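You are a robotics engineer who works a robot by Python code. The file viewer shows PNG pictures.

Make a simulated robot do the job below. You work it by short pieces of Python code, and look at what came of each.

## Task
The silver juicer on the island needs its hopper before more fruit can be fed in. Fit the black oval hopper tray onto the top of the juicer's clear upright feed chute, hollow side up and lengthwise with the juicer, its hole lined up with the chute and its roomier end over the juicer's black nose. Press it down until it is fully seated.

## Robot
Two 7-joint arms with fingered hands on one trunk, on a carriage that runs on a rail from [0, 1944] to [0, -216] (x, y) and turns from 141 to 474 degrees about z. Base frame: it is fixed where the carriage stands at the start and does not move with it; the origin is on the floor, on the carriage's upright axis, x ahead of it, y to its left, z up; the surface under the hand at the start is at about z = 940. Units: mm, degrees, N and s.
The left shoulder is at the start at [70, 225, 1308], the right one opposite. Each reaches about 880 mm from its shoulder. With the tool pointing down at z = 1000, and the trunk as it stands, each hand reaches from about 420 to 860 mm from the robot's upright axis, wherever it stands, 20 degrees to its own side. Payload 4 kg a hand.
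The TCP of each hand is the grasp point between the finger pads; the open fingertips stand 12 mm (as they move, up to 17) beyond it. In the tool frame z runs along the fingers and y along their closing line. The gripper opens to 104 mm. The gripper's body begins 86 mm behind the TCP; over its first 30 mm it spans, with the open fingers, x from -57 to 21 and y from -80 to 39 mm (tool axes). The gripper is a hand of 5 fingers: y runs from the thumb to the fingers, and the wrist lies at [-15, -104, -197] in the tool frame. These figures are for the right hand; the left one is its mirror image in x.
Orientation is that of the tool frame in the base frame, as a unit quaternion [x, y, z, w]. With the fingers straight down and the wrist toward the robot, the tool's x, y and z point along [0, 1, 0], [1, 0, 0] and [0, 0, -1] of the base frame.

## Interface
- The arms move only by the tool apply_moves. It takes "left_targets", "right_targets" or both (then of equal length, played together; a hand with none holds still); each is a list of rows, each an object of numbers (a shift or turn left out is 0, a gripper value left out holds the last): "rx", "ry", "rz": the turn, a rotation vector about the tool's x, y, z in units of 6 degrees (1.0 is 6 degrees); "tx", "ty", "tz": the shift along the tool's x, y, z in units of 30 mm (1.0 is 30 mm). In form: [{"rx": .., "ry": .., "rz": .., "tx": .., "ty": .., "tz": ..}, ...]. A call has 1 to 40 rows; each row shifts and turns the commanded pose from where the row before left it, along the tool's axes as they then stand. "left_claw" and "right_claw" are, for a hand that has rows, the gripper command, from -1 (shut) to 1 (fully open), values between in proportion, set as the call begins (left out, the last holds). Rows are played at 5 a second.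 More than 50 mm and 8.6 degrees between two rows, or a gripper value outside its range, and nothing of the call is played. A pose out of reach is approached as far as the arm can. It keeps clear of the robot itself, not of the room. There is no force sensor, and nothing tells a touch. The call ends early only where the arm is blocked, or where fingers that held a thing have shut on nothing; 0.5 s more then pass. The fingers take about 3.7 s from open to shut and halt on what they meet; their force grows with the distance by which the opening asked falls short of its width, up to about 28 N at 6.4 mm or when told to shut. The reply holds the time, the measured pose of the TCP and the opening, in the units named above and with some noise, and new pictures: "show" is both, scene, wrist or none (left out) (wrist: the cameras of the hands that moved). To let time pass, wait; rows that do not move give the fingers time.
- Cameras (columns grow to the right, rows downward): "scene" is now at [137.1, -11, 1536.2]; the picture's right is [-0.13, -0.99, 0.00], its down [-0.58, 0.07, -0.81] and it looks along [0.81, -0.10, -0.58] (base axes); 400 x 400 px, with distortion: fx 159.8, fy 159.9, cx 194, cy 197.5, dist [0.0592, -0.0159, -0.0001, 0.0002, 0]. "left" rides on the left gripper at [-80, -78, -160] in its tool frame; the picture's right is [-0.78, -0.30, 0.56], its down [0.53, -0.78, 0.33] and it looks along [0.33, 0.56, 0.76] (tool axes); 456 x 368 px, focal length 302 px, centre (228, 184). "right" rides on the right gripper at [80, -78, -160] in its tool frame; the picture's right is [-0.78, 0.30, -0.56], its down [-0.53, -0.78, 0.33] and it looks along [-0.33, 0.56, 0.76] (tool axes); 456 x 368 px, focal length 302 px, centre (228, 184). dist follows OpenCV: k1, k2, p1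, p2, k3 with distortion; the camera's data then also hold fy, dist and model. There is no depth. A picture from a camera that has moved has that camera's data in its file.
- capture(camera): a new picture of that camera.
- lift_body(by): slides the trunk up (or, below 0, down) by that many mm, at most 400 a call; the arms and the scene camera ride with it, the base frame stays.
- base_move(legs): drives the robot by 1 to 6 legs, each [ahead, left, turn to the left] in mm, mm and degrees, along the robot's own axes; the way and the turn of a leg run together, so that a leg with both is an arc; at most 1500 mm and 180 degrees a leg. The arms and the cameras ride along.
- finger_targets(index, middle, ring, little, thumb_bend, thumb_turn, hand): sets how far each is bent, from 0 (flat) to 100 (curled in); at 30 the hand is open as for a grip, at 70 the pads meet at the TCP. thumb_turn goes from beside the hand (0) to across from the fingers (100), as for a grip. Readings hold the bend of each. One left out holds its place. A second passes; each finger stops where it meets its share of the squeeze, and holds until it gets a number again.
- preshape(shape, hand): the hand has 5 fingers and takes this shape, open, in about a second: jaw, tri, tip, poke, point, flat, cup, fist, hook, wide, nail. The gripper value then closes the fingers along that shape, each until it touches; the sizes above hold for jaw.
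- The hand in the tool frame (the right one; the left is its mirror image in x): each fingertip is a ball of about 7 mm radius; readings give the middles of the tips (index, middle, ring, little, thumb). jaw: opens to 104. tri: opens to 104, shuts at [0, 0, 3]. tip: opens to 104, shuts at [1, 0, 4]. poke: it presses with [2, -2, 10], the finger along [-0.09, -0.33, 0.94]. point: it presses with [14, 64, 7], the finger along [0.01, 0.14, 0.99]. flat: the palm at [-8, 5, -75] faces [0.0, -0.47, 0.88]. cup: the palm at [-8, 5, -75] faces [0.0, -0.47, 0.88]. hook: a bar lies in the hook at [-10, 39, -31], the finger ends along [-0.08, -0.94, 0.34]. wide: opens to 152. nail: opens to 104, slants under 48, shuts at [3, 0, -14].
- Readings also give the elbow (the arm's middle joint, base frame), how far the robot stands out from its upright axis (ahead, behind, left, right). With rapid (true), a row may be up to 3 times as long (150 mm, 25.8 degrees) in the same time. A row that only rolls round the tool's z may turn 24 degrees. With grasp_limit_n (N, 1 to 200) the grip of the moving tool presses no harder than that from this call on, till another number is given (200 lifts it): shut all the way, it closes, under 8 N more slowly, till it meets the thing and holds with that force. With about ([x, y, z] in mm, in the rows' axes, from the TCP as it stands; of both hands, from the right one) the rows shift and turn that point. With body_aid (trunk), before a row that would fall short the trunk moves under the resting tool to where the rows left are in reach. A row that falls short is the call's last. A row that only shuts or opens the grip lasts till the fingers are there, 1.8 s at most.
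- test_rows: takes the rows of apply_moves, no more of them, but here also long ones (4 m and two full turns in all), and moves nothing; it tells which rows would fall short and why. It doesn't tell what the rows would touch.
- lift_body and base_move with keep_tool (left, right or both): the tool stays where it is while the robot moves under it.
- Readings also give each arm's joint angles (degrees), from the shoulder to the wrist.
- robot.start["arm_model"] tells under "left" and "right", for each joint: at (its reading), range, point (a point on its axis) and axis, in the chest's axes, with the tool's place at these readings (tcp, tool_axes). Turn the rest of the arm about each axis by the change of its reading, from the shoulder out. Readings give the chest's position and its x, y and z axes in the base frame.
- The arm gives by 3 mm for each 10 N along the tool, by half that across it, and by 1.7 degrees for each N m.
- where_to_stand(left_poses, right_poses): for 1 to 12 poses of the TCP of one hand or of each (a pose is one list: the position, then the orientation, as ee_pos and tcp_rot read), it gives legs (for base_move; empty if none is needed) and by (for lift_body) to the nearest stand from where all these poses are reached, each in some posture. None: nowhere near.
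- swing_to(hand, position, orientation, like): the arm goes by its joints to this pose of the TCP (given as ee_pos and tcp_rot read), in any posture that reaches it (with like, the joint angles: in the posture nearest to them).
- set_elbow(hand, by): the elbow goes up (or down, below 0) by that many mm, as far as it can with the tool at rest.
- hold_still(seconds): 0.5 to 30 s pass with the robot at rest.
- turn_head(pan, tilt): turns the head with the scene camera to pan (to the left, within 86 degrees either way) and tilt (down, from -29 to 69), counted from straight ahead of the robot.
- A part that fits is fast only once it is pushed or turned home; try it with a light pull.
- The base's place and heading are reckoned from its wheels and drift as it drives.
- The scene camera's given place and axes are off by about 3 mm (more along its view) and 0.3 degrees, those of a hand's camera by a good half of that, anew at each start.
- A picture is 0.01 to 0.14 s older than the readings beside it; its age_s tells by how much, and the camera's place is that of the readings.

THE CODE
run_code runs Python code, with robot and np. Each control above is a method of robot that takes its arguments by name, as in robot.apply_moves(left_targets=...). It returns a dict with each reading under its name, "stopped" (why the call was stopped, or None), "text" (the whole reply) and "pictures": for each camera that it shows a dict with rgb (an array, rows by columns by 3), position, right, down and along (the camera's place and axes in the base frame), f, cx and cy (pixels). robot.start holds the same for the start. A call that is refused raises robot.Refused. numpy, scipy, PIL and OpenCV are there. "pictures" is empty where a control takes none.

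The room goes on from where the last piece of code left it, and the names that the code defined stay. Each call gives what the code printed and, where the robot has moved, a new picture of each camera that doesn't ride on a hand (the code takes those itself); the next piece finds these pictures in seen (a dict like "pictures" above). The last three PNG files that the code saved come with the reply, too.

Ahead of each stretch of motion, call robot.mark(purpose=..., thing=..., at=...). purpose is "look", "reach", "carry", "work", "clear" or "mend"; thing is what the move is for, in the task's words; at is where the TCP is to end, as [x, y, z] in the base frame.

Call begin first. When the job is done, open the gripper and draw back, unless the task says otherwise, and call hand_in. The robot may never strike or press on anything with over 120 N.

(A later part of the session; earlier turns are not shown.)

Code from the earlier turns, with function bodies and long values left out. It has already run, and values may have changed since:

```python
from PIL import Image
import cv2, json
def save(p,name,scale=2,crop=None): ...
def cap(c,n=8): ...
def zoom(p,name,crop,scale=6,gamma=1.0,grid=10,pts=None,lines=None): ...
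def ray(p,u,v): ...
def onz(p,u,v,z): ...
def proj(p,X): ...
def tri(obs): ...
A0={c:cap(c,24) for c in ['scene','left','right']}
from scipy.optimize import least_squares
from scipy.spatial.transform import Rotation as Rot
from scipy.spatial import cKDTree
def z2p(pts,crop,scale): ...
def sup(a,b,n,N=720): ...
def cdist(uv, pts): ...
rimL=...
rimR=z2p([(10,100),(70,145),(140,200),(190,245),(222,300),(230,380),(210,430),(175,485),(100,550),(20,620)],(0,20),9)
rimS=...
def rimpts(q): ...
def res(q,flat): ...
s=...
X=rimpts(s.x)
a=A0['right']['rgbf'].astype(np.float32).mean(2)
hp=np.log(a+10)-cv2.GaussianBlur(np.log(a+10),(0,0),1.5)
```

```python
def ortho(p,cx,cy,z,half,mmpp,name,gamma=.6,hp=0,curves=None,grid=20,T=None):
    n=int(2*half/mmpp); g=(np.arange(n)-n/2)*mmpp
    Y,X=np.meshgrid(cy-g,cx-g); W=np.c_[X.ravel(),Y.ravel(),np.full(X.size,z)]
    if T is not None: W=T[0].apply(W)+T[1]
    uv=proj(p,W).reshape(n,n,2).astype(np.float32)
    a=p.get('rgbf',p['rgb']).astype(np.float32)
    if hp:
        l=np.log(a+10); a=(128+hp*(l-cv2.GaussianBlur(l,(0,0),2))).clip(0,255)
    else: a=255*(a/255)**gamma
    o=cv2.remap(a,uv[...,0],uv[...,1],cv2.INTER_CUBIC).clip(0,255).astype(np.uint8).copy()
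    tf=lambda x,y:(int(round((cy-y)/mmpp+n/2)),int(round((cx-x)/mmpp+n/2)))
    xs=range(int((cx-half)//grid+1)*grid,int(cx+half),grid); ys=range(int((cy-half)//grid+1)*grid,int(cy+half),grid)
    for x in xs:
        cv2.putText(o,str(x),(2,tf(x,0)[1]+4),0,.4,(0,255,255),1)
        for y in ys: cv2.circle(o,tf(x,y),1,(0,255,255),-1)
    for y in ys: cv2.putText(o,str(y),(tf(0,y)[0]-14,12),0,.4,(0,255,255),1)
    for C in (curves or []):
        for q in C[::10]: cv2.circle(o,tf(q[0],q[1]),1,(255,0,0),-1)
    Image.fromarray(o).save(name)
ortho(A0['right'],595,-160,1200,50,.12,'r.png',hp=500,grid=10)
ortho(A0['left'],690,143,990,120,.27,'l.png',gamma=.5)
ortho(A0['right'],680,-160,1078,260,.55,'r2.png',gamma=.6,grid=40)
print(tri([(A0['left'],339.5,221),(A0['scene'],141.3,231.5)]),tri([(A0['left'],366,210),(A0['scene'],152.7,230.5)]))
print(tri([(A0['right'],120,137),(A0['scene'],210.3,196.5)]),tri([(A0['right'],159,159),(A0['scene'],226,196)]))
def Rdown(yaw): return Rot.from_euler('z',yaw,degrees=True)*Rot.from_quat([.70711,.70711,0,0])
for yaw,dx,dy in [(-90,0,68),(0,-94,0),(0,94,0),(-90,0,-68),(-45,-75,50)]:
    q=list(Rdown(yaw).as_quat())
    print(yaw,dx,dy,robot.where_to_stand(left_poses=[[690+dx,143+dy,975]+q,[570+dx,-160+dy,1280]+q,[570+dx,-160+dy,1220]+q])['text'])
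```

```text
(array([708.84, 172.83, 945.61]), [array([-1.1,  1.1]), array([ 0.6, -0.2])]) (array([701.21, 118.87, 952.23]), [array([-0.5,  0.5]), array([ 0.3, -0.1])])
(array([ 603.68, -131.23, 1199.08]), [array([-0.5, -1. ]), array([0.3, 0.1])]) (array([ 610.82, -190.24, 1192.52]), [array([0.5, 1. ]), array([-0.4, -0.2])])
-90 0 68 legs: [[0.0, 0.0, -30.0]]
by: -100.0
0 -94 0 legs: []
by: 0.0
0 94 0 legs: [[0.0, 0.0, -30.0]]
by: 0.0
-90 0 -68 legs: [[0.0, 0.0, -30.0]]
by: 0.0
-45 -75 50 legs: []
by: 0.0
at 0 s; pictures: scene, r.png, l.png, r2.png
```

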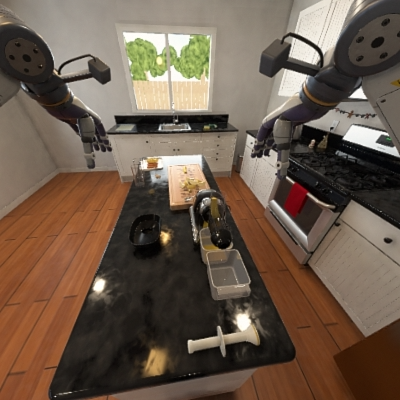

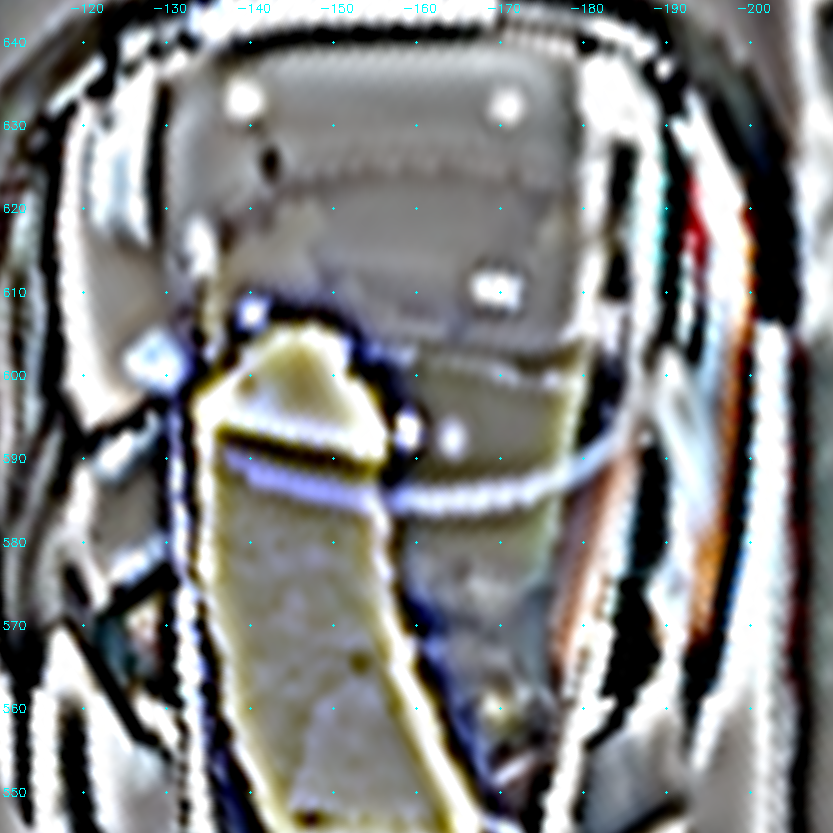

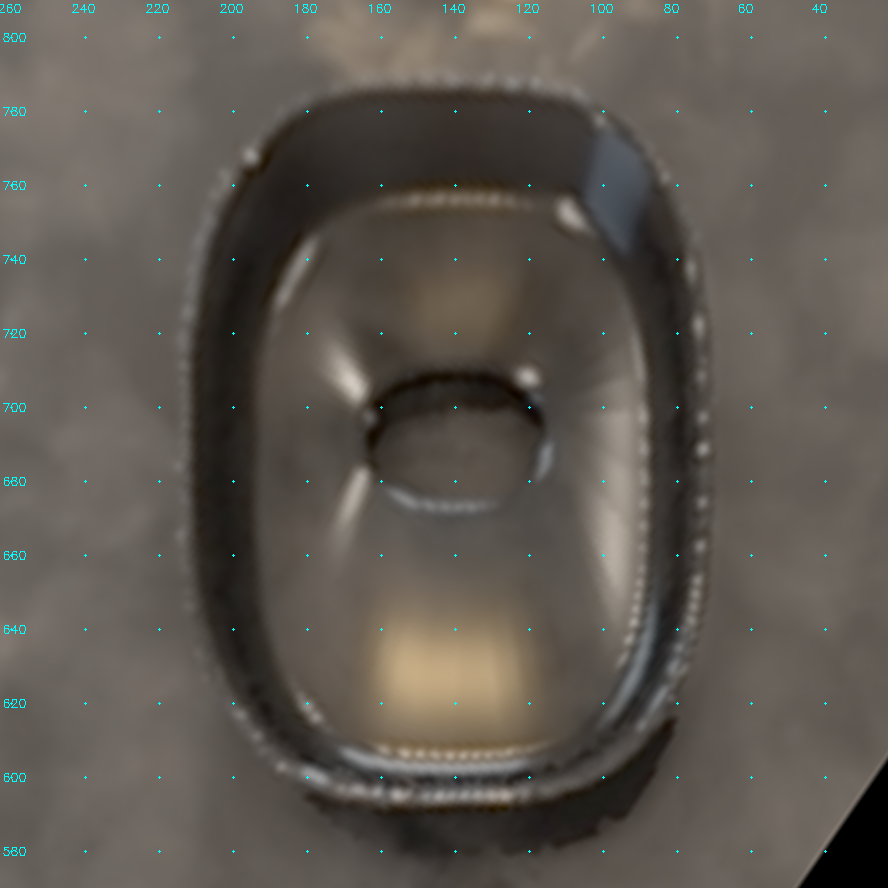

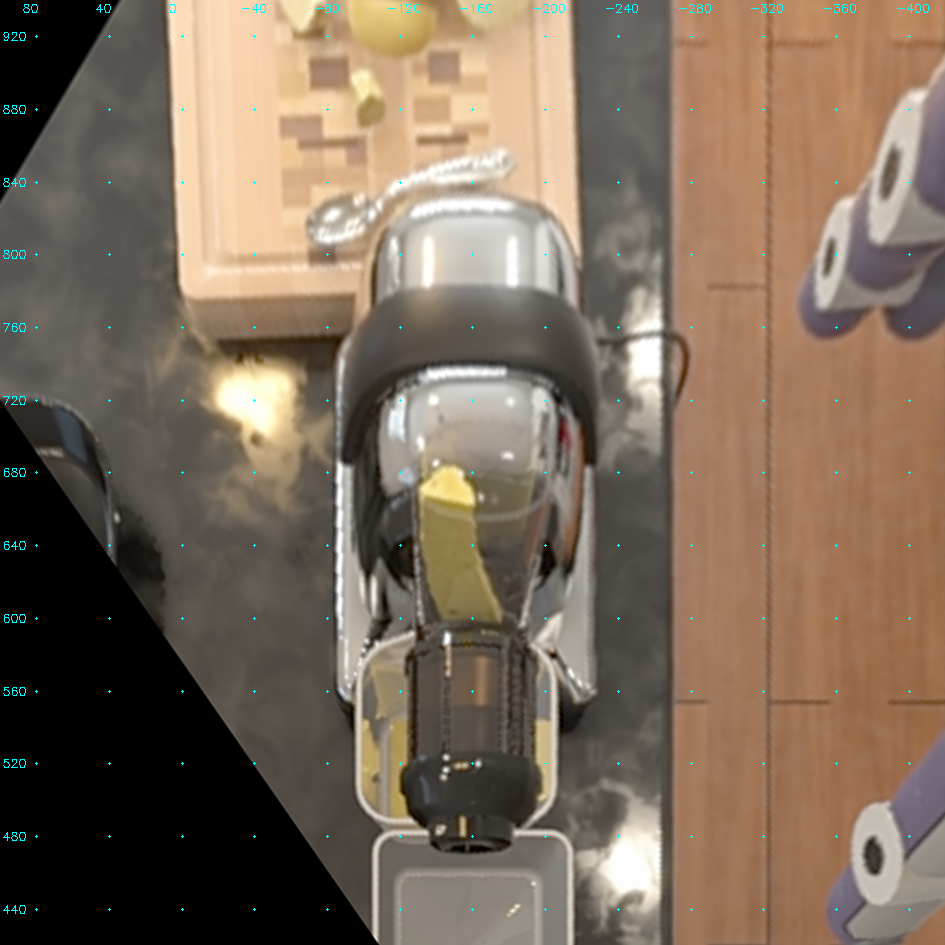

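```python
def Rg(yaw,tilt): return Rot.from_euler('z',yaw,degrees=True)*Rot.from_euler('y',-tilt,degrees=True)*Rot.from_quat([.70711,.70711,0,0])
print(Rg(-90,24).as_matrix().T)
def state():
    return robot.capture(camera='scene')
S=state(); print(S.keys())
def rows_for(p0,R0,poses):
    rows=[];p=np.array(p0,float);R=R0
    for p1,R1 in poses:
        t=R.inv().apply(np.array(p1)-p)/30; r=np.degrees((R.inv()*R1).as_rotvec())/6
        rows.append(dict(tx=float(t[0]),ty=float(t[1]),tz=float(t[2]),rx=float(r[0]),ry=float(r[1]),rz=float(r[2])))
        p=np.array(p1,float);R=R1
    return rows
pL=np.array(robot.start['left_ee_pos']);RL=Rdown(0)
pR=np.array(robot.start['right_ee_pos']);RR=Rdown(0)
for yaw,dx,dy in [(-90,0,63),(-85,-15,62),(-78,-35,60),(0,-88,0)]:
    R=Rg(yaw,24);q=list(R.as_quat())
    print(yaw,dx,dy,robot.where_to_stand(left_poses=[[691+dx,143+dy,974]+q,[591+dx,-160+dy,1280]+q,[591+dx,-160+dy,1215]+q])['text'])
    print(robot.test_rows(left_targets=rows_for(pL,RL,[([660+dx,170+dy,1250],R),([691+dx,170+dy,1040],R),([691+dx,143+dy,974],R),([650+dx,120+dy,1280],R),([591+dx,-160+dy,1280],R),([591+dx,-160+dy,1215],R)]))['text'])
```

```text
[[ 1.    0.    0.  ]
 [ 0.   -0.91  0.41]
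 [ 0.   -0.41 -0.91]]
dict_keys(['stopped', 'text', 'taken', 'pictures'])
-90 0 63 legs: [[0.0, 74.9, 0.0], [0.0, 0.0, -30.0]]
by: -100.0
left hand would fall short: row 1, 2, 3, 4, 5, 6 (row 1: joint 7 at its end (1 is at the shoulder); short by 96.0 mm and 55.0 degrees; another posture of the arm reaches the last pose; with body_aid the robot looks for a place from which the rows are in reach)
left fingertips at the last pose, as now bent (base frame): [[585.0, -151.0, 1237.0], [602.0, -152.0, 1236.0], [619.0, -151.0, 1240.0], [634.0, -141.0, 1257.0], [591.0, -44.0, 1190.0]]
-85 -15 62 legs: [[0.0, 74.9, 0.0], [0.0, 0.0, -30.0]]
by: -100.0
left hand would fall short: row 1, 2, 3, 4, 5, 6 (row 1: joint 7 at its end (1 is at the shoulder); short by 87.0 mm and 51.0 degrees; another posture of the arm reaches the last pose; with body_aid the robot looks for a place from which the rows are in reach)
left fingertips at the last pose, as now bent (base frame): [[575.0, -152.0, 1237.0], [592.0, -152.0, 1236.0], [609.0, -150.0, 1240.0], [623.0, -138.0, 1257.0], [571.0, -45.0, 1190.0]]
-78 -35 60 legs: [[0.0, 74.9, 0.0], [0.0, 0.0, -15.0]]
by: -100.0
left hand would fall short: row 1, 2, 3, 4, 5, 6 (row 1: joint 7 at its end (1 is at the shoulder); short by 75.0 mm and 43.0 degrees; another posture of the arm reaches the last pose; with body_aid the robot looks for a place from which the rows are in reach)
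left fingertips at the last pose, as now bent (base frame): [[561.0, -154.0, 1237.0], [578.0, -152.0, 1236.0], [595.0, -147.0, 1240.0], [607.0, -134.0, 1257.0], [545.0, -48.0, 1190.0]]
0 -88 0 legs: []
by: 0.0
left hand would fall short: row 2, 3, 4 (row 2: joint 5 at its end (1 is at the shoulder); short by 27.0 mm and 0.0 degrees; another posture of the arm reaches the last pose; with body_aid the robot looks for a place from which the rows are in reach)
left fingertips at the last pose, as now bent (base frame): [[557.0, -166.0, 1237.0], [559.0, -149.0, 1236.0], [558.0, -132.0, 1240.0], [547.0, -117.0, 1257.0], [450.0, -160.0, 1190.0]]
at 0 s; pictures: scene
```

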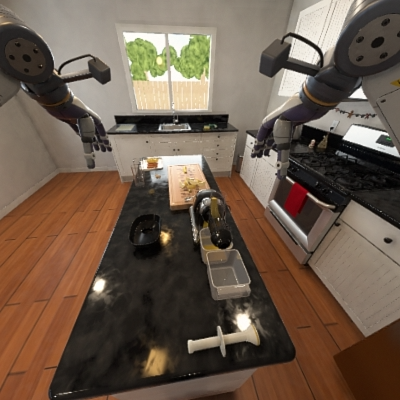

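```python
AM=robot.start['arm_model']
def fk(hand,q,chest=np.array([0,0,1308.]),Rc=Rot.identity(),full=False):
    m=AM[hand];R=Rot.identity();t=np.zeros(3);pts=[]
    for i in range(7):
        ax=np.array(m['axis'][i]);ax=ax/np.linalg.norm(ax);pt=np.array(m['point'][i])
        pts.append(R.apply(pt)+t)
        Ri=Rot.from_rotvec(ax*np.radians(q[i]-m['at'][i]))
        t=R.apply(pt-Ri.apply(pt))+t;R=R*Ri
    p=Rc.apply(R.apply(m['tcp'])+t)+chest; Rt=Rc*R*Rot.from_matrix(np.array(m['tool_axes']).T)
    if full: return p,Rt,Rc.apply(np.array(pts))+chest
    return p,Rt
def ik(hand,p,R,q0,chest=np.array([0,0,1308.]),Rc=Rot.identity(),w=0.02):
    rg=np.array(AM[hand]['range'])
    def f(q):
        pp,RR_=fk(hand,q,chest,Rc)
        return np.r_[pp-p,3*np.degrees((RR_.inv()*R).as_rotvec()),w*(q-q0)]
    s=least_squares(f,np.clip(q0,rg[:,0]+1.1,rg[:,1]-1.1),bounds=(rg[:,0]+1,rg[:,1]-1),max_nfev=60)
    return s.x,np.linalg.norm(s.fun[:6])
qL=np.array(AM['left']['at']);qR=np.array(AM['right']['at'])
def flip(q):
    q=np.array(q,float);q[4]+=180 if q[4]<0 else -180;q[5]*=-1;q[6]+=180 if q[6]<0 else -180;return q
np.set_printoptions(precision=0,suppress=True,linewidth=160)
for hand,q0,yaw,dx,dy in [('left',qL,-90,0,63),('left',qL,-78,-35,60),('left',qL,-45,-72,48),('left',qL,0,-88,0),('right',qR,0,-88,0)]:
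  for dz in (0,-120):
    for qs in (q0,flip(q0)):
        R=Rg(yaw,24);ch=np.array([0,0,1308.+dz])
        q1,e1=ik(hand,np.array([691+dx,143+dy,974]),R,qs,ch)
        q2,e2=ik(hand,np.array([591+dx,-160+dy,1230]),R,q1)
        print(hand,yaw,dz,q1,round(e1,1),fk(hand,q1,ch,full=True)[2][3],'|',q2,round(e2,1),fk(hand,q2,full=True)[2][3])
np.set_printoptions(precision=2,suppress=True,linewidth=160)
```

```text
left -90 0 [  76.   15. -143.    7. -155.  -87. -113.] 13.8 [ 387.  303. 1211.] | [ 123.    7. -140.   72. -149.  -46.  -95.] 0.0 [ 363.  255. 1480.]
left -90 0 [  71.   16.  -61.    7.  123.  -88. -109.] 13.8 [ 387.  304. 1210.] | [ 83.  17. -66.  72. 115. -60. -44.] 0.0 [ 399.  305. 1274.]
left -90 -120 [  89.   19. -138.   16. -163.  -91. -105.] 0.3 [ 395.  323. 1168.] | [ 121.   10. -134.   72. -157.  -45.  -91.] 0.0 [ 367.  268. 1468.]
left -90 -120 [ 77.  19. -39.  16. 103. -97. -95.] 0.2 [ 391.  322. 1130.] | [ 71.   8. -43.  72.  93. -75. -39.] 0.0 [ 394.  260. 1210.]
left -78 0 [  88.   32. -135.   49. -163.  -59. -115.] 0.1 [ 364.  395. 1284.] | [ 127.   14. -134.   91. -151.  -23.  -90.] 0.0 [ 343.  296. 1499.]
left -78 0 [ 51.  29. -34.  49. 104. -77. -83.] 0.0 [ 314.  381. 1129.] | [ 64.  11. -41.  91.  77. -71. -18.] 0.0 [ 379.  277. 1174.]
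left -78 -120 [ 106.   35. -142.   61. -163.  -59. -107.] 0.0 [ 347.  412. 1251.] | [ 127.   14. -134.   91. -151.  -23.  -90.] 0.0 [ 343.  296. 1499.]
left -78 -120 [ 57.  34. -34.  61. 105. -80. -68.] 0.0 [ 322.  406. 1047.] | [ 65.  13. -43.  91.  79. -69. -17.] 0.0 [ 380.  286. 1182.]
left -45 0 [  88.   52. -122.   92. -134.   -6. -141.] 0.0 [ 290.  484. 1289.] | [ 110.   23. -101.  113. -132.   44. -107.] 0.0 [ 373.  338. 1415.]
left -45 0 [ 46.  53. -61.  92.  90. -24. -28.] 0.1 [ 233.  486. 1163.] | [ 70.  15. -58. 113.  41. -74.  39.] 0.0 [ 386.  298. 1204.]
left -45 -120 [ 118.   50. -144.  100. -133.   -7. -126.] 0.1 [ 280.  476. 1282.] | [ 123.   19. -114.  113. -135.   34.  -93.] 0.0 [ 349.  318. 1480.]
left -45 -120 [ 61.  59. -64. 100.  87. -32. -13.] 0.0 [ 241.  507. 1102.] | [ 75.  18. -64. 113.  43. -70.  44.] 0.0 [ 390.  314. 1234.]
left 0 0 [ 105.   20. -146.  109. -163.   62.  -46.] 14.3 [ 385.  334. 1376.] | [ 124.   -9. -106.  100. -119.   85.  -66.] 0.0 [ 350.  152. 1487.]
left 0 0 [ 59.  43. -88. 110.  -0. -66.  88.] 0.0 [ 295.  443. 1175.] | [  83.   -9.  -74.  100.   20. -114.   82.] 0.0 [ 401.  152. 1271.]
left 0 -120 [  74.   46.  -85.  119. -163.   74.  -98.] 0.0 [ 310.  456. 1120.] | [  89.   -8.  -79.  100. -153.  111.  -92.] 0.0 [ 404.  160. 1304.]
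left 0 -120 [ 71.  46. -82. 119.  16. -75.  80.] 0.0 [ 308.  456. 1110.] | [  87.   -8.  -77.  100.   25. -112.   86.] 0.0 [ 403.  157. 1293.]
right 0 0 [  77.   -6. -109.   78. -163.   79.  -74.] 0.0 [ 395. -171. 1224.] | [ 104.   55.  -92.  139. -138.   85.  -93.] 0.0 [ 276. -491. 1361.]
right 0 0 [ 68.  -4. -98.  78.   8. -81.  97.] 0.0 [ 382. -182. 1179.] | [ 90.  54. -76. 139.  40. -91.  80.] 0.0 [ 286. -488. 1313.]
right 0 -120 [  79.   -2.  -92.   87. -161.   88.  -89.] 0.0 [ 403. -191. 1126.] | [  90.   54.  -76.  139. -140.   91. -100.] 0.0 [ 286. -488. 1314.]
right 0 -120 [ 79.  -2. -92.  87.  19. -88.  91.] 0.0 [ 403. -191. 1125.] | [ 90.  54. -76. 139.  40. -91.  80.] 0.0 [ 286. -488. 1314.]
at 0 s; pictures: none, as the robot has not moved
```

```python
np.set_printoptions(precision=0,suppress=True,linewidth=160)
rgL=np.array(AM['left']['range'])
def ikm(hand,p,R,q0,chest=np.array([0,0,1308.])):
    rg=np.array(AM[hand]['range'])
    def f(q):
        pp,RR_=fk(hand,q,chest)
        m=np.minimum(q-rg[:,0],rg[:,1]-q)
        return np.r_[pp-p,3*np.degrees((RR_.inv()*R).as_rotvec()),0.05*np.maximum(0,35-m),0.002*(q-q0)]
    s=least_squares(f,np.clip(q0,rg[:,0]+1.1,rg[:,1]-1.1),bounds=(rg[:,0],rg[:,1]),max_nfev=100)
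    q=s.x
    return q,round(np.linalg.norm(s.fun[:6]),1),round(np.minimum(q-rg[:,0],rg[:,1]-q).min(),1)
for yaw,tilt,dx in [(-84,24,-30),(-84,30,-30)]:
  R=Rg(yaw,tilt)
  for nm,q in [('high',[88,32,-135,49,-163,-59,-115]),('j5',[51,29,-34,49,104,-77,-83]),('j7',[51,29,-34,49,-76,77,97])]:
    q=np.array(q,float);print(yaw,tilt,nm)
    for P in [[640,215,1200],[691+dx,235,1040],[691+dx,204,974],[691+dx,204,1100],[640+dx,120,1280],[591+dx,-98,1280],[591+dx,-98,1215]]:
        q,e,m=ikm('left',np.array(P),R,q);print('  ',P,q,e,m,fk('left',q,full=True)[2][3])
        if P[2]==1200:
            print('     path',[ (fk('left',qL+(q-qL)*t)[0]) for t in (.2,.4,.6,.8)], 'turn',sum(np.degrees((fk('left',qL+(q-qL)*t)[1].inv()*fk('left',qL+(q-qL)*(t+.05))[1]).magnitude()) for t in np.arange(0,1,.05)))
np.set_printoptions(precision=2,suppress=True,linewidth=160)
```

```text
-84 24 high
   [640, 215, 1200] [ 118.   35. -146.   60. -164.  -71. -101.] 0.0 0.0 [ 329.  411. 1426.]
     path [array([ 704.,  159., 1378.]), array([ 779.,  145., 1382.]), array([ 790.,  129., 1356.]), array([ 741.,  140., 1282.])] turn 127.32593865243923
   [661, 235, 1040] [  94.   31. -143.   42. -161.  -73. -113.] 0.0 3.5 [ 369.  388. 1315.]
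   [661, 204, 974] [  86.   26. -141.   37. -158.  -71. -117.] 0.0 5.8 [ 379.  362. 1270.]
   [661, 204, 1100] [ 104.   31. -144.   51. -161.  -69. -108.] 0.0 3.0 [ 363.  390. 1363.]
   [610, 120, 1280] [ 131.   30. -147.   74. -160.  -61.  -93.] 0.0 0.1 [ 308.  385. 1492.]
   [561, -98, 1280] [ 133.   10. -140.   83. -146.  -38.  -91.] 0.0 7.5 [ 326.  270. 1528.]
   [561, -98, 1215] [ 127.   11. -139.   86. -144.  -33. -100.] 0.0 8.1 [ 349.  275. 1496.]
-84 24 j5
   [640, 215, 1200] [ 79.  43. -62.  60. 129. -81. -69.] 0.0 34.4 [ 328.  443. 1268.]
     path [array([ 540.,   31., 1450.]), array([ 621.,   85., 1616.]), array([ 797.,  259., 1544.]), array([ 809.,  293., 1287.])] turn 361.59668655310105
   [661, 235, 1040] [ 68.  36. -63.  42. 129. -80. -89.] 0.0 34.8 [ 338.  409. 1208.]
   [661, 204, 974] [ 63.  30. -63.  37. 129. -77. -95.] 0.0 34.9 [ 344.  381. 1180.]
   [661, 204, 1100] [ 72.  37. -63.  52. 128. -78. -79.] 0.0 35.7 [ 339.  418. 1228.]
   [610, 120, 1280] [ 86.  40. -63.  74. 127. -73. -51.] 0.0 37.3 [ 341.  431. 1298.]
   [561, -98, 1280] [ 91.  22. -73.  83. 115. -52. -29.] 0.0 45.1 [ 392.  335. 1322.]
   [561, -98, 1215] [ 85.  23. -76.  86. 113. -47. -31.] 0.0 46.5 [ 389.  343. 1287.]
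-84 24 j7
   [640, 215, 1200] [ 80.  43. -63.  60. -50.  80. 111.] 0.0 34.7 [ 328.  444. 1270.]
     path [array([ 606.,  155., 1351.]), array([ 643.,  157., 1325.]), array([ 667.,  184., 1280.]), array([ 660.,  207., 1228.])] turn 296.0236121722853
   [661, 235, 1040] [ 68.  36. -63.  42. -50.  80.  91.] 0.0 35.0 [ 339.  410. 1209.]
   [661, 204, 974] [ 63.  30. -64.  37. -51.  76.  85.] 0.0 35.0 [ 344.  381. 1181.]
   [661, 204, 1100] [ 72.  38. -63.  52. -51.  77. 100.] 0.0 37.7 [ 339.  418. 1230.]
   [610, 120, 1280] [ 86.  40. -63.  74. -53.  73. 129.] 0.0 42.4 [ 341.  431. 1299.]
   [561, -98, 1280] [108.  23. -98.  83. -37.  39. 137.] 0.0 34.8 [ 375.  342. 1404.]
   [561, -98, 1215] [ 102.   24. -100.   86.  -39.   34.  134.] 0.0 38.4 [ 382.  346. 1371.]
-84 30 high
   [640, 215, 1200] [ 115.   38. -142.   59. -162.  -72. -103.] 0.0 2.1 [ 328.  423. 1409.]
     path [array([ 705.,  162., 1377.]), array([ 781.,  153., 1380.]), array([ 793.,  141., 1355.]), array([ 742.,  149., 1284.])] turn 125.55189804525641
   [661, 235, 1040] [  90.   31. -139.   38. -158.  -78. -115.] 0.0 6.3 [ 368.  390. 1294.]
   [661, 204, 974] [  81.   26. -138.   31. -155.  -77. -118.] 0.0 8.8 [ 376.  360. 1245.]
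   [661, 204, 1100] [ 100.   33. -140.   49. -159.  -72. -111.] 0.0 5.4 [ 362.  397. 1345.]
   [610, 120, 1280] [ 128.   34. -143.   75. -158.  -60.  -96.] 0.0 3.6 [ 308.  403. 1475.]
   [561, -98, 1280] [ 130.   14. -136.   85. -143.  -35.  -98.] 0.0 11.3 [ 335.  295. 1510.]
   [561, -98, 1215] [ 122.   15. -135.   87. -141.  -31. -107.] 0.0 12.4 [ 358.  301. 1473.]
-84 30 j5
   [640, 215, 1200] [ 74.  42. -54.  59. 130. -81. -70.] 0.0 33.6 [ 325.  442. 1246.]
     path [array([ 539.,   31., 1454.]), array([ 623.,   96., 1622.]), array([ 800.,  274., 1538.]), array([ 809.,  296., 1277.])] turn 365.4963147363964
   [661, 235, 1040] [ 65.  34. -56.  38. 130. -83. -93.] 0.0 31.5 [ 339.  401. 1195.]
   [661, 204, 974] [  61.   28.  -56.   31.  129.  -81. -100.] 0.0 28.8 [ 346.  369. 1170.]
   [661, 204, 1100] [ 68.  36. -56.  49. 129. -80. -82.] 0.0 35.0 [ 336.  413. 1210.]
   [610, 120, 1280] [ 80.  40. -56.  75. 127. -72. -52.] 0.0 36.8 [ 337.  433. 1272.]
   [561, -98, 1280] [ 85.  23. -66.  85. 112. -50. -30.] 0.0 46.1 [ 389.  341. 1287.]
   [561, -98, 1215] [ 78.  24. -68.  87. 110. -46. -34.] 0.0 47.2 [ 382.  348. 1250.]
-84 30 j7
   [640, 215, 1200] [ 75.  43. -57.  59. -48.  80. 109.] 0.0 34.7 [ 324.  445. 1252.]
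     path [array([ 604.,  154., 1350.]), array([ 641.,  155., 1324.]), array([ 665.,  180., 1279.]), array([ 659.,  204., 1228.])] turn 297.59083696806425
   [661, 235, 1040] [ 70.  36. -72.  38. -36.  80.  84.] 0.0 34.7 [ 341.  409. 1215.]
   [661, 204, 974] [ 65.  29. -72.  31. -37.  78.  78.] 0.0 28.9 [ 350.  375. 1185.]
   [661, 204, 1100] [ 74.  39. -72.  49. -38.  75.  94.] 0.0 39.6 [ 337.  423. 1237.]
   [610, 120, 1280] [ 89.  44. -72.  75. -40.  66. 122.] 0.0 49.2 [ 329.  446. 1311.]
   [561, -98, 1280] [101.  26. -90.  85. -42.  37. 137.] 0.0 35.0 [ 379.  357. 1366.]
   [561, -98, 1215] [ 94.  27. -92.  87. -44.  33. 133.] 0.0 39.4 [ 382.  361. 1330.]
at 0 s; pictures: none, as the robot has not moved
```

```python
RG=Rg(-84,25)
robot.mark(purpose="reach",thing="black oval hopper tray",at=[661,204,974])
q,e,m=ikm('left',np.array([645,235,1190]),RG,np.array([80,43,-63,60,-50,80,111.]));print(q,e,m)
r=robot.swing_to(hand='left',position=[645,235,1190],orientation=[float(x) for x in RG.as_quat()],like=[float(x) for x in q])
print(r['text']);last=r
A1={c:cap(c,16) for c in ['left','right']}
save(A1['left'],'l.png',2)
print(A1['right']['position'],A0['right']['position'],A1['right']['along']*100,A0['right']['along']*100)
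print(proj(A1['left'],[605,-160,1200]))
```

```text
[ 82.93  44.29 -71.49  55.87 -42.34  80.11 104.96] 0.0 34.9
clock: 5.1
left_ee_pos: [645.9, 233.8, 1189.9]
left_tcp_rot: [0.975, 0.051, 0.011, 0.216]
left_opening: 103.7
left_shape: jaw
left_bend: [30.0, 30.0, 30.0, 30.0, 30.0, 97.0]
left_fingertips: [[-6.0, 57.7, 3.0], [11.0, 58.5, 3.8], [28.1, 60.3, 0.3], [42.7, 57.5, -19.3], [0.0, -59.3, 2.2]]
left_joint angles: [83.1, 44.2, -71.8, 55.6, -42.1, 80.2, 104.9]
left_elbow: [325.1, 448.3, 1283.6]
right_ee_pos: [462.3, -222.2, 1388.9]
right_tcp_rot: [0.707, 0.707, 0.0, 0.0]
right_opening: 103.8
right_shape: jaw
right_bend: [30.0, 30.0, 30.0, 30.0, 30.0, 97.0]
right_fingertips: [[6.5, 58.5, 3.1], [-10.6, 59.1, 3.4], [-27.7, 58.8, -0.1], [-42.9, 57.1, -18.4], [-0.4, -59.3, 2.4]]
right_joint angles: [102.8, 48.5, -50.2, 112.5, -97.5, 115.2, -123.2]
right_elbow: [299.0, -467.9, 1375.0]
trunk travel left (down, up): [-803.0, 137.0]
robot x, y, heading: [-3.7, -2.5, 0.1]
stands out: [706.0, 228.0, 2164.0, 549.0]
chest position: [0.1, 1.1, 1308.5]
chest axes: [[1.0, 0.0, 0.0], [0.0, 1.0, 0.0], [0.0, 0.0, 1.0]]
head pan, tilt: [-7.2, 35.5]
[ 385.  -142.4 1547.1] [ 384.9 -142.5 1547.2] [ 55.44 -33.48 -76.19] [ 55.44 -33.47 -76.19]
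[[257.89  38.14]]
at 5 s; pictures: scene, l.png
```

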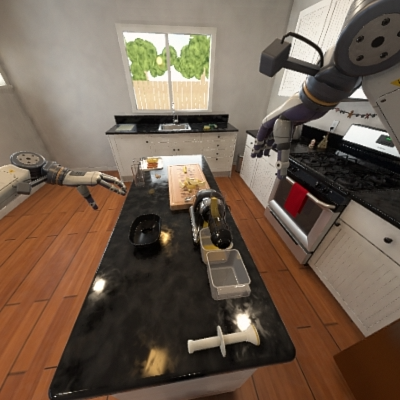

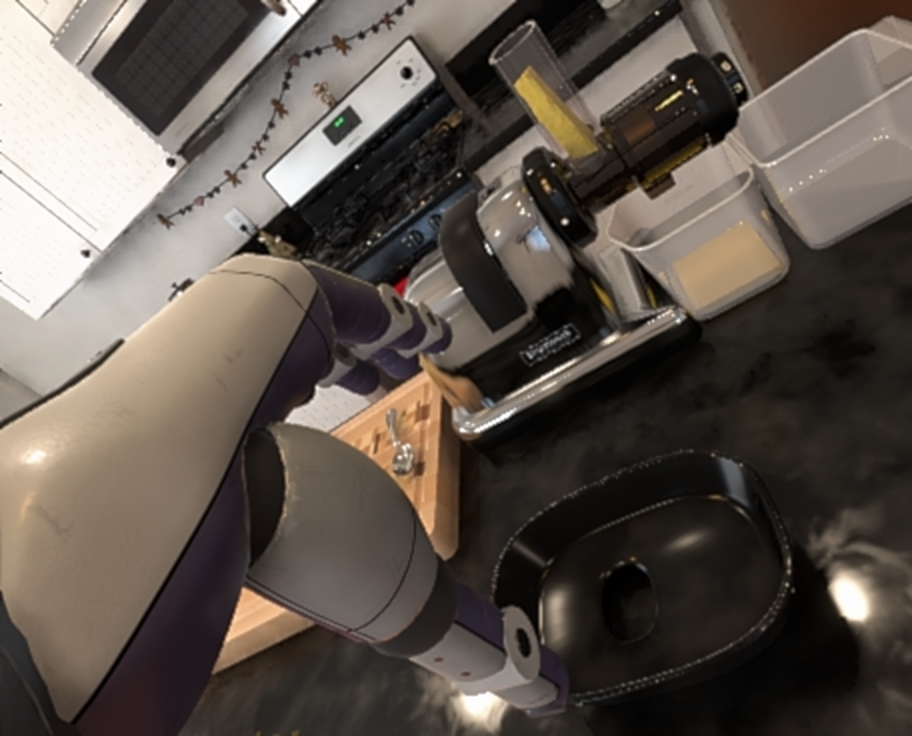

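```python
A1['scene']=cap('scene',24)
zoom(A1['left'],'l.png',(232,0,312,90),12,0.6,grid=5)
zoom(A1['left'],'l2.png',(236,215,410,368),6,0.5,grid=10)
print(tri([(A1['left'],256.5,20),(A0['right'],139,148)]))
print(tri([(A1['left'],262,38),(A0['right'],127,145),(A0['scene'],214,197.5)]))
```

```text
(array([ 590.95, -157.89, 1222.27]), [array([ 0.5, -0.1]), array([ 0.4, -0.5])])
(array([ 598.35, -143.7 , 1198.87]), [array([0.2, 0.3]), array([-0.8, -0.3]), array([ 0.3, -0.2])])
at 5 s; pictures: l.png, l2.png
```

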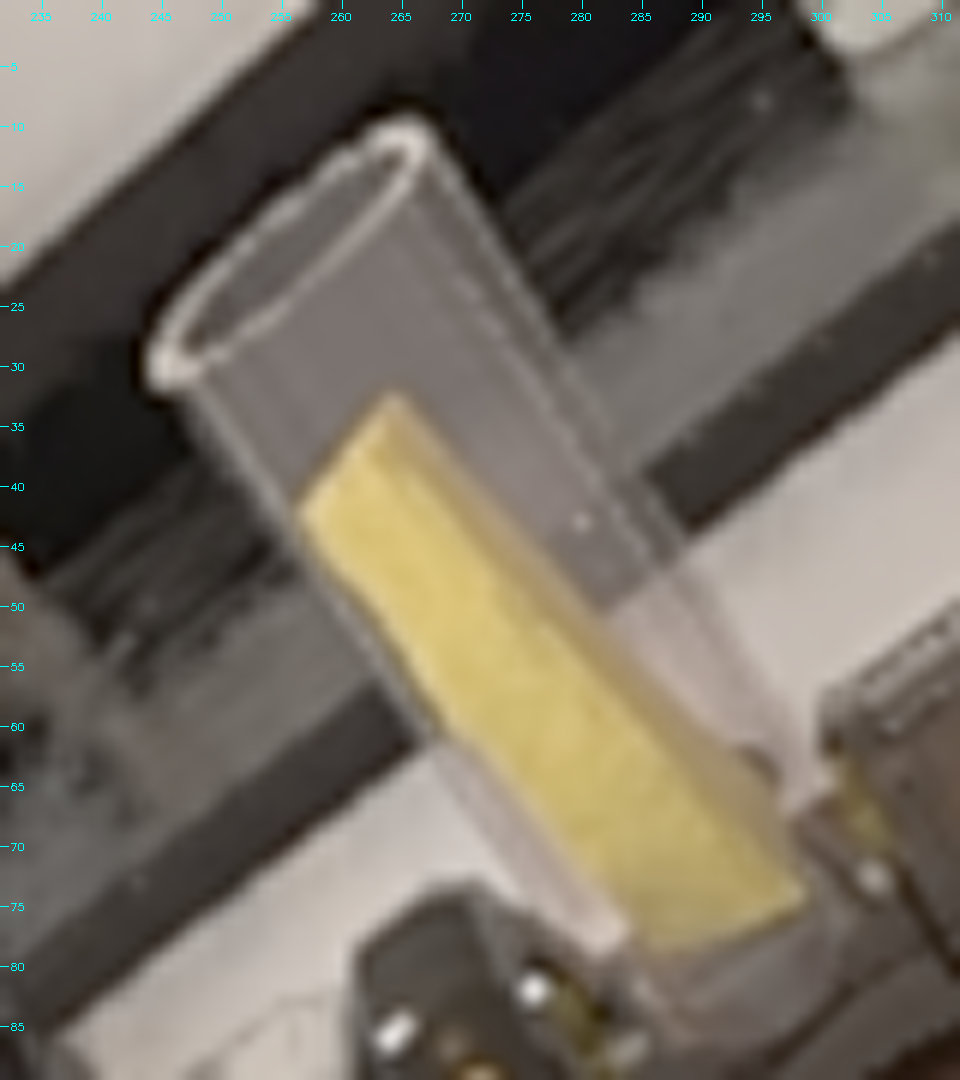

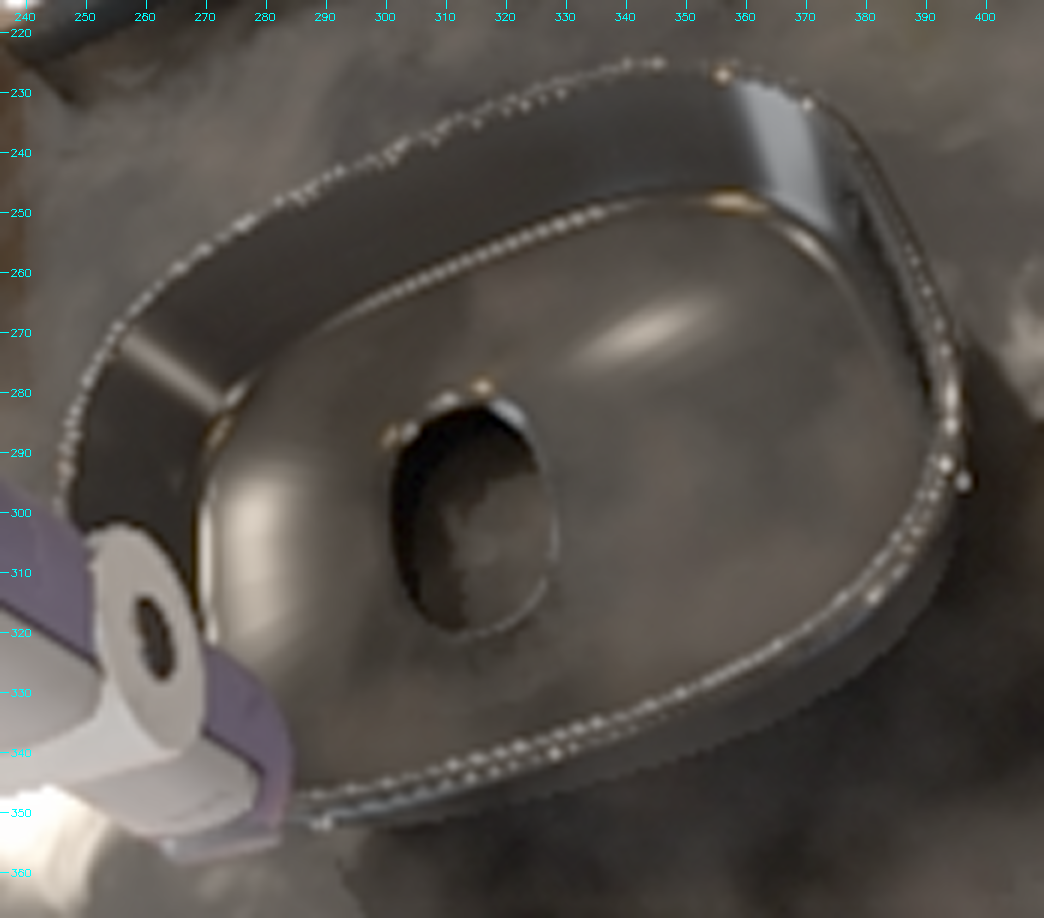

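```python
def curve(q):
    x,y,z,yaw,a,b,n=q[:7]
    pit,rol=(q[7],q[8]) if len(q)>7 else (0,0)
    return Rot.from_euler('ZYX',[yaw,pit,rol],degrees=True).apply(sup(a,b,n))+[x,y,z]
def fit(obs,q0):
    s=least_squares(lambda q:np.concatenate([cdist(proj(p,curve(q)),pts) for p,pts in obs]),q0)
    print(s.x,'rms',np.std(s.fun).round(2));return s.x
chL=z2p([(162,365),(172,335),(200,290),(240,245),(290,200),(340,160),(385,135),(415,133),(420,160),(402,198),(360,240),(310,285),(265,320),(215,355),(180,375)],(232,0),12)
chR=np.r_[z2p([(415,385),(440,425),(480,460),(520,490),(570,525),(630,565),(690,595),(750,610),(810,605)],(85,115),12),z2p([(450,205),(520,225),(590,255),(650,290),(720,345)],(95,115),12)]
qC=fit([(A1['left'],chL),(A0['right'],chR)],[591,-158,1222,0,19,27,2.4])
rimL1=z2p([(65,470),(72,425),(87,380),(120,325),(180,267),(245,222),(295,195),(390,155),(440,130),(520,97),(600,70),(657,63),(722,72),(808,102),(860,150),(912,255),(943,335),(952,400),(946,463),(915,535),(872,595),(780,650),(680,700),(555,745),(450,778),(325,810)],(236,215),6)
qH=fit([(A0['left'],rimL),(A1['left'],rimL1),(A0['right'],rimR)],[691,143,990,0,96,70,2.9,0,0])
flL1=z2p([(205,570),(205,510),(218,430),(260,375),(340,320),(430,275),(520,237),(600,210),(680,197),(735,200),(805,240),(850,295),(890,375)],(236,215),6)
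flL0=z2p([(203,440),(205,390),(235,325),(290,280),(370,232),(455,202),(540,222),(620,290),(690,380),(760,480),(815,580),(835,650),(790,785),(700,835),(600,878),(480,872),(400,830),(310,705),(235,560)],(295,155),8)
qF=fit([(A0['left'],flL0),(A1['left'],flL1)],[691,143,961,0,80,56,2.9])
hoL1=z2p([(392,500),(400,455),(430,420),(475,405),(515,420),(542,465),(556,525),(547,585),(515,622),(470,635),(430,622),(402,570)],(236,215),6)
hoL0=z2p([(358,500),(385,450),(440,413),(500,397),(550,408),(575,450),(572,505),(540,543),(490,570),(440,580),(395,570),(367,540)],(295,155),8)
qO=fit([(A0['left'],hoL0),(A1['left'],hoL1)],[705,143,950,0,19,27,2.4])
boL1=z2p([(535,470),(500,478),(465,500),(455,550),(470,610)],(236,215),6)
zoom(A1['left'],'l2.png',(236,215,410,368),6,0.5,lines=[proj(A1['left'],curve(q)) for q in (qH,qF,qO)])
zoom(A0['right'],'r.png',(85,115,175,205),12,0.7,grid=5,lines=[proj(A0['right'],curve(qC))])
zoom(A1['left'],'l.png',(290,270,340,330),16,0.35,grid=5)
print(tri([(A1['left'],201.5,229),(A0['left'],396,67),(A0['right'],135.5,74)]))
```

```text
[ 591.55 -160.67 1222.23    6.42   19.77   33.89    1.65] rms 0.69
[688.55 142.44 994.16  -0.55  96.85  69.73   2.92   0.78  -0.14] rms 0.79
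[686.22 142.38 968.06  -0.47  77.79  54.12   3.04] rms 0.81
[700.9  142.15 956.85   1.42  18.87  25.82   2.38] rms 0.6
(array([904.13, -74.78, 987.82]), [array([-0.1,  0.3]), array([1.2, 1.4]), array([ 0.9, -1.1])])
at 5 s; pictures: l2.png, r.png, l.png
```

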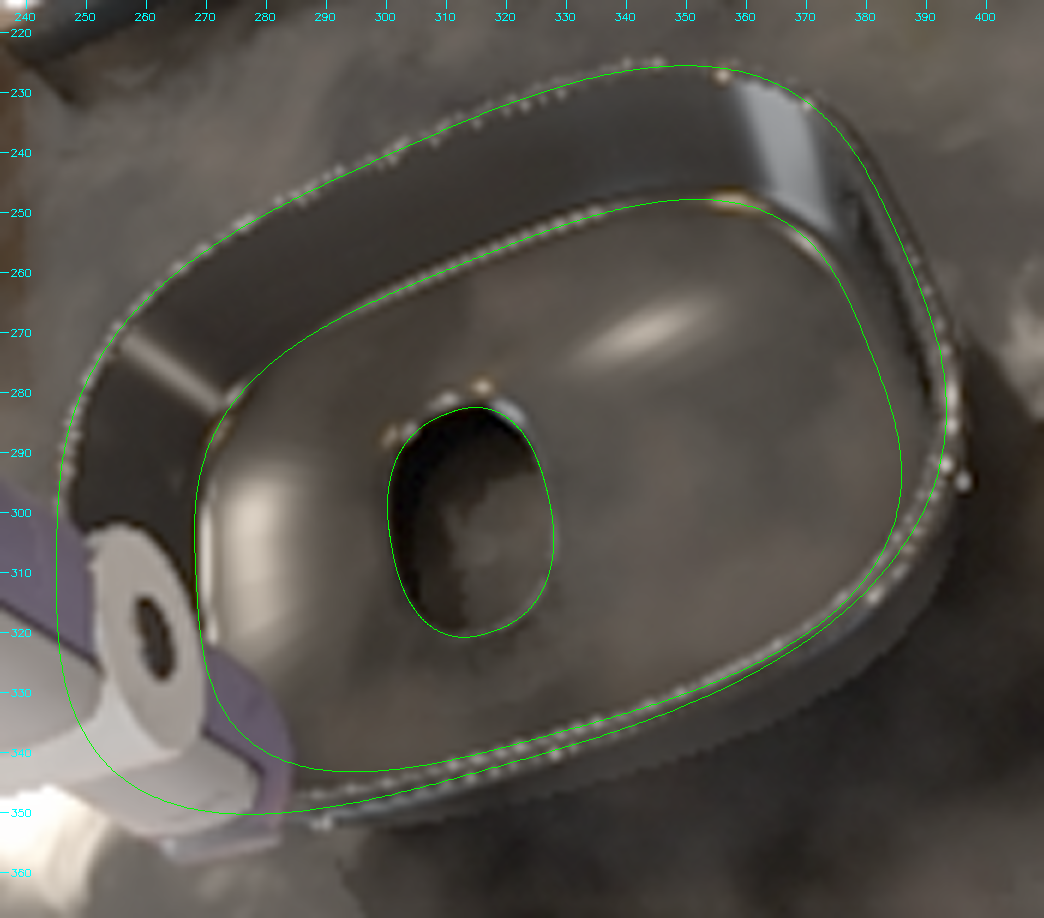

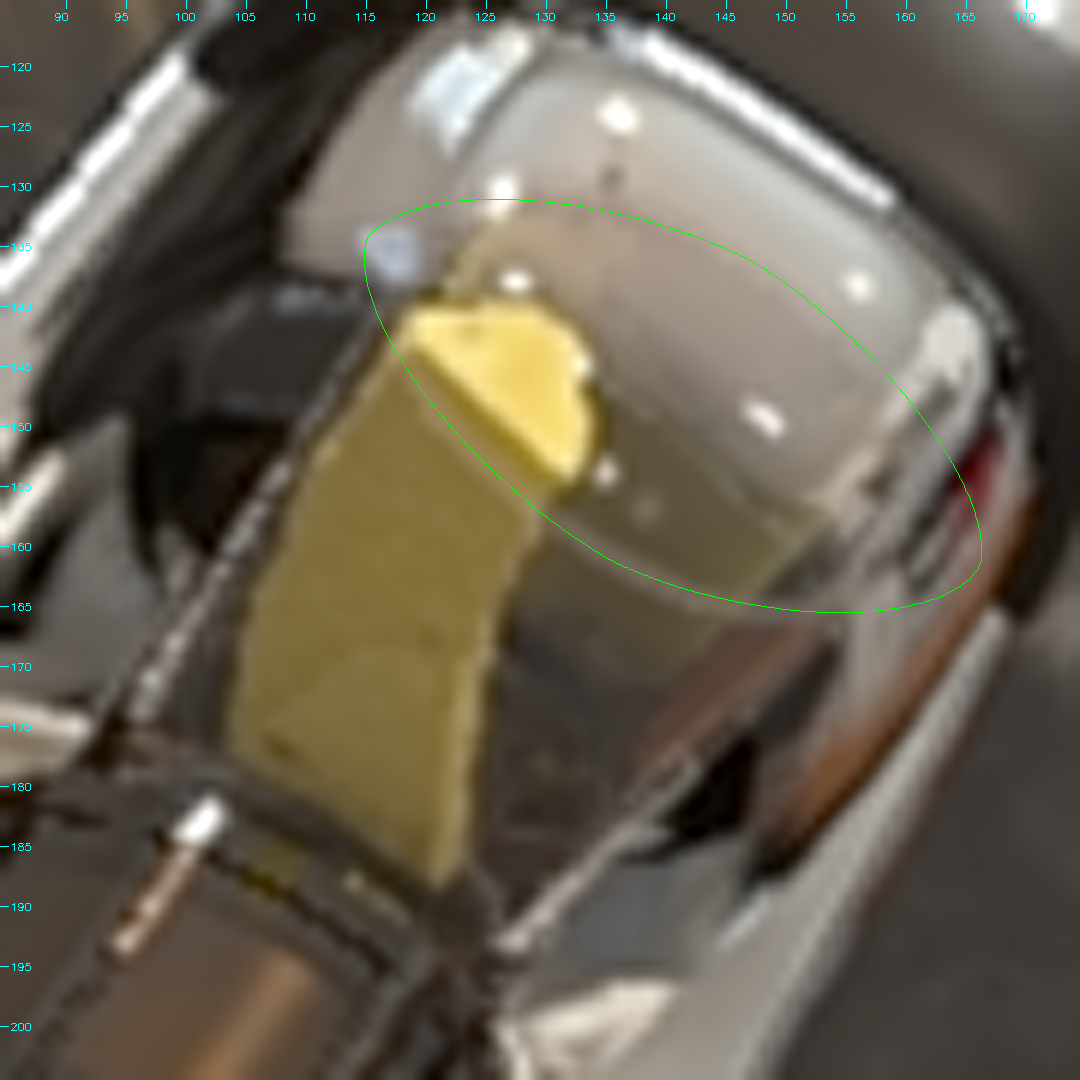

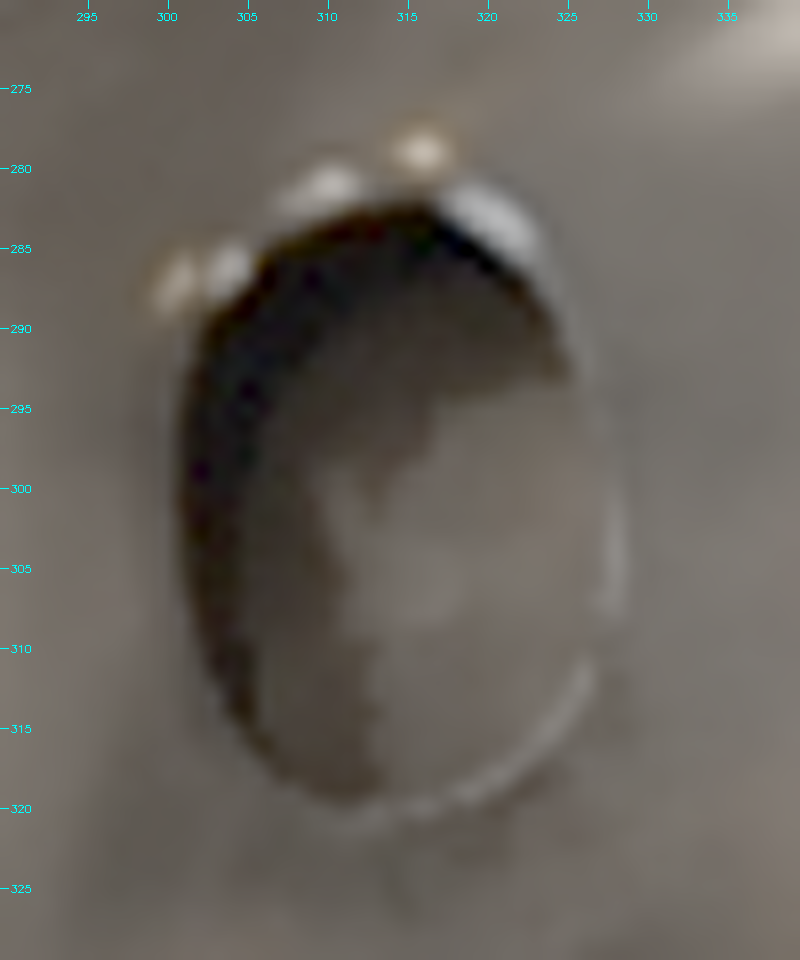

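```python
from scipy.spatial.transform import Slerp
from scipy.interpolate import PchipInterpolator
def pose(hand='left',r=None):
    r=r or last
    return np.array(r[hand+'_ee_pos'],float),Rot.from_quat(r[hand+'_tcp_rot'])
def path(p0,R0,wps,step=30,astep=6,nmin=2):
    P=np.array([p0]+[w[0] for w in wps],float);Rs=Rot.concatenate([R0]+[w[1] for w in wps])
    seg=np.maximum(np.linalg.norm(np.diff(P,axis=0),axis=1)/step,[np.degrees((Rs[i].inv()*Rs[i+1]).magnitude())/astep for i in range(len(P)-1)])+1e-6
    s=np.r_[0,np.cumsum(seg)];n=max(nmin,int(np.ceil(s[-1]*1.3)))
    t=np.arange(1,n+1)/n;u=(0.45*t+0.55*(3*t*t-2*t**3))*s[-1];u=np.clip(u,0,s[-1])
    return list(zip(PchipInterpolator(s,P)(u),Slerp(s,Rs)(u)))
def brief(r,hand='left'):
    print('stopped',r['stopped'],'| t',r['clock'],'| pos',r[hand+'_ee_pos'],'rot',r[hand+'_tcp_rot'],'open',r[hand+'_opening'],'bend',r[hand+'_bend'],'\n tips',r[hand+'_fingertips'],'\n q',r[hand+'_joint angles'],'chest',r['chest position'])
def go(wps,hand='left',claw=None,step=30,astep=6,nmin=2,test=False,**kw):
    global last
    p0,R0=pose(hand);rows=rows_for(p0,R0,path(p0,R0,wps,step,astep,nmin))
    a={hand+'_targets':rows}
    t=robot.test_rows(**a)['text']
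    if test or 'fall short' in t: print(len(rows),t);return
    if claw is not None:a[hand+'_claw']=claw
    last=robot.apply_moves(**a,**kw);brief(last,hand);return last
G=np.array([659,203.5,980.]);tz=RG.apply([0,0,1])
go([(G-50*tz,RG)],claw=-0.2)
A2={'left':cap('left',16)}
zoom(A2['left'],'l.png',(150,120,456,368),3.5,0.55,grid=20,pts=np.r_[tuple(proj(A2['left'],curve(q))[::6] for q in (qH,qF,qO))])
```

```text
stopped None | t 7.2 | pos [656.0, 226.6, 1023.9] rot [0.975, 0.049, 0.011, 0.216] open 42.0 bend [54.0, 54.0, 54.0, 54.0, 53.0, 100.0] 
 tips [[-6.1, 27.9, 3.6], [10.8, 28.4, 3.6], [26.5, 28.4, -0.1], [42.6, 31.2, -11.2], [0.1, -27.9, 3.3]] 
 q [69.1, 36.8, -71.9, 43.2, -42.1, 76.5, 87.3] chest [0.0, 1.1, 1308.6]
at 7 s; pictures: scene, l.png
```

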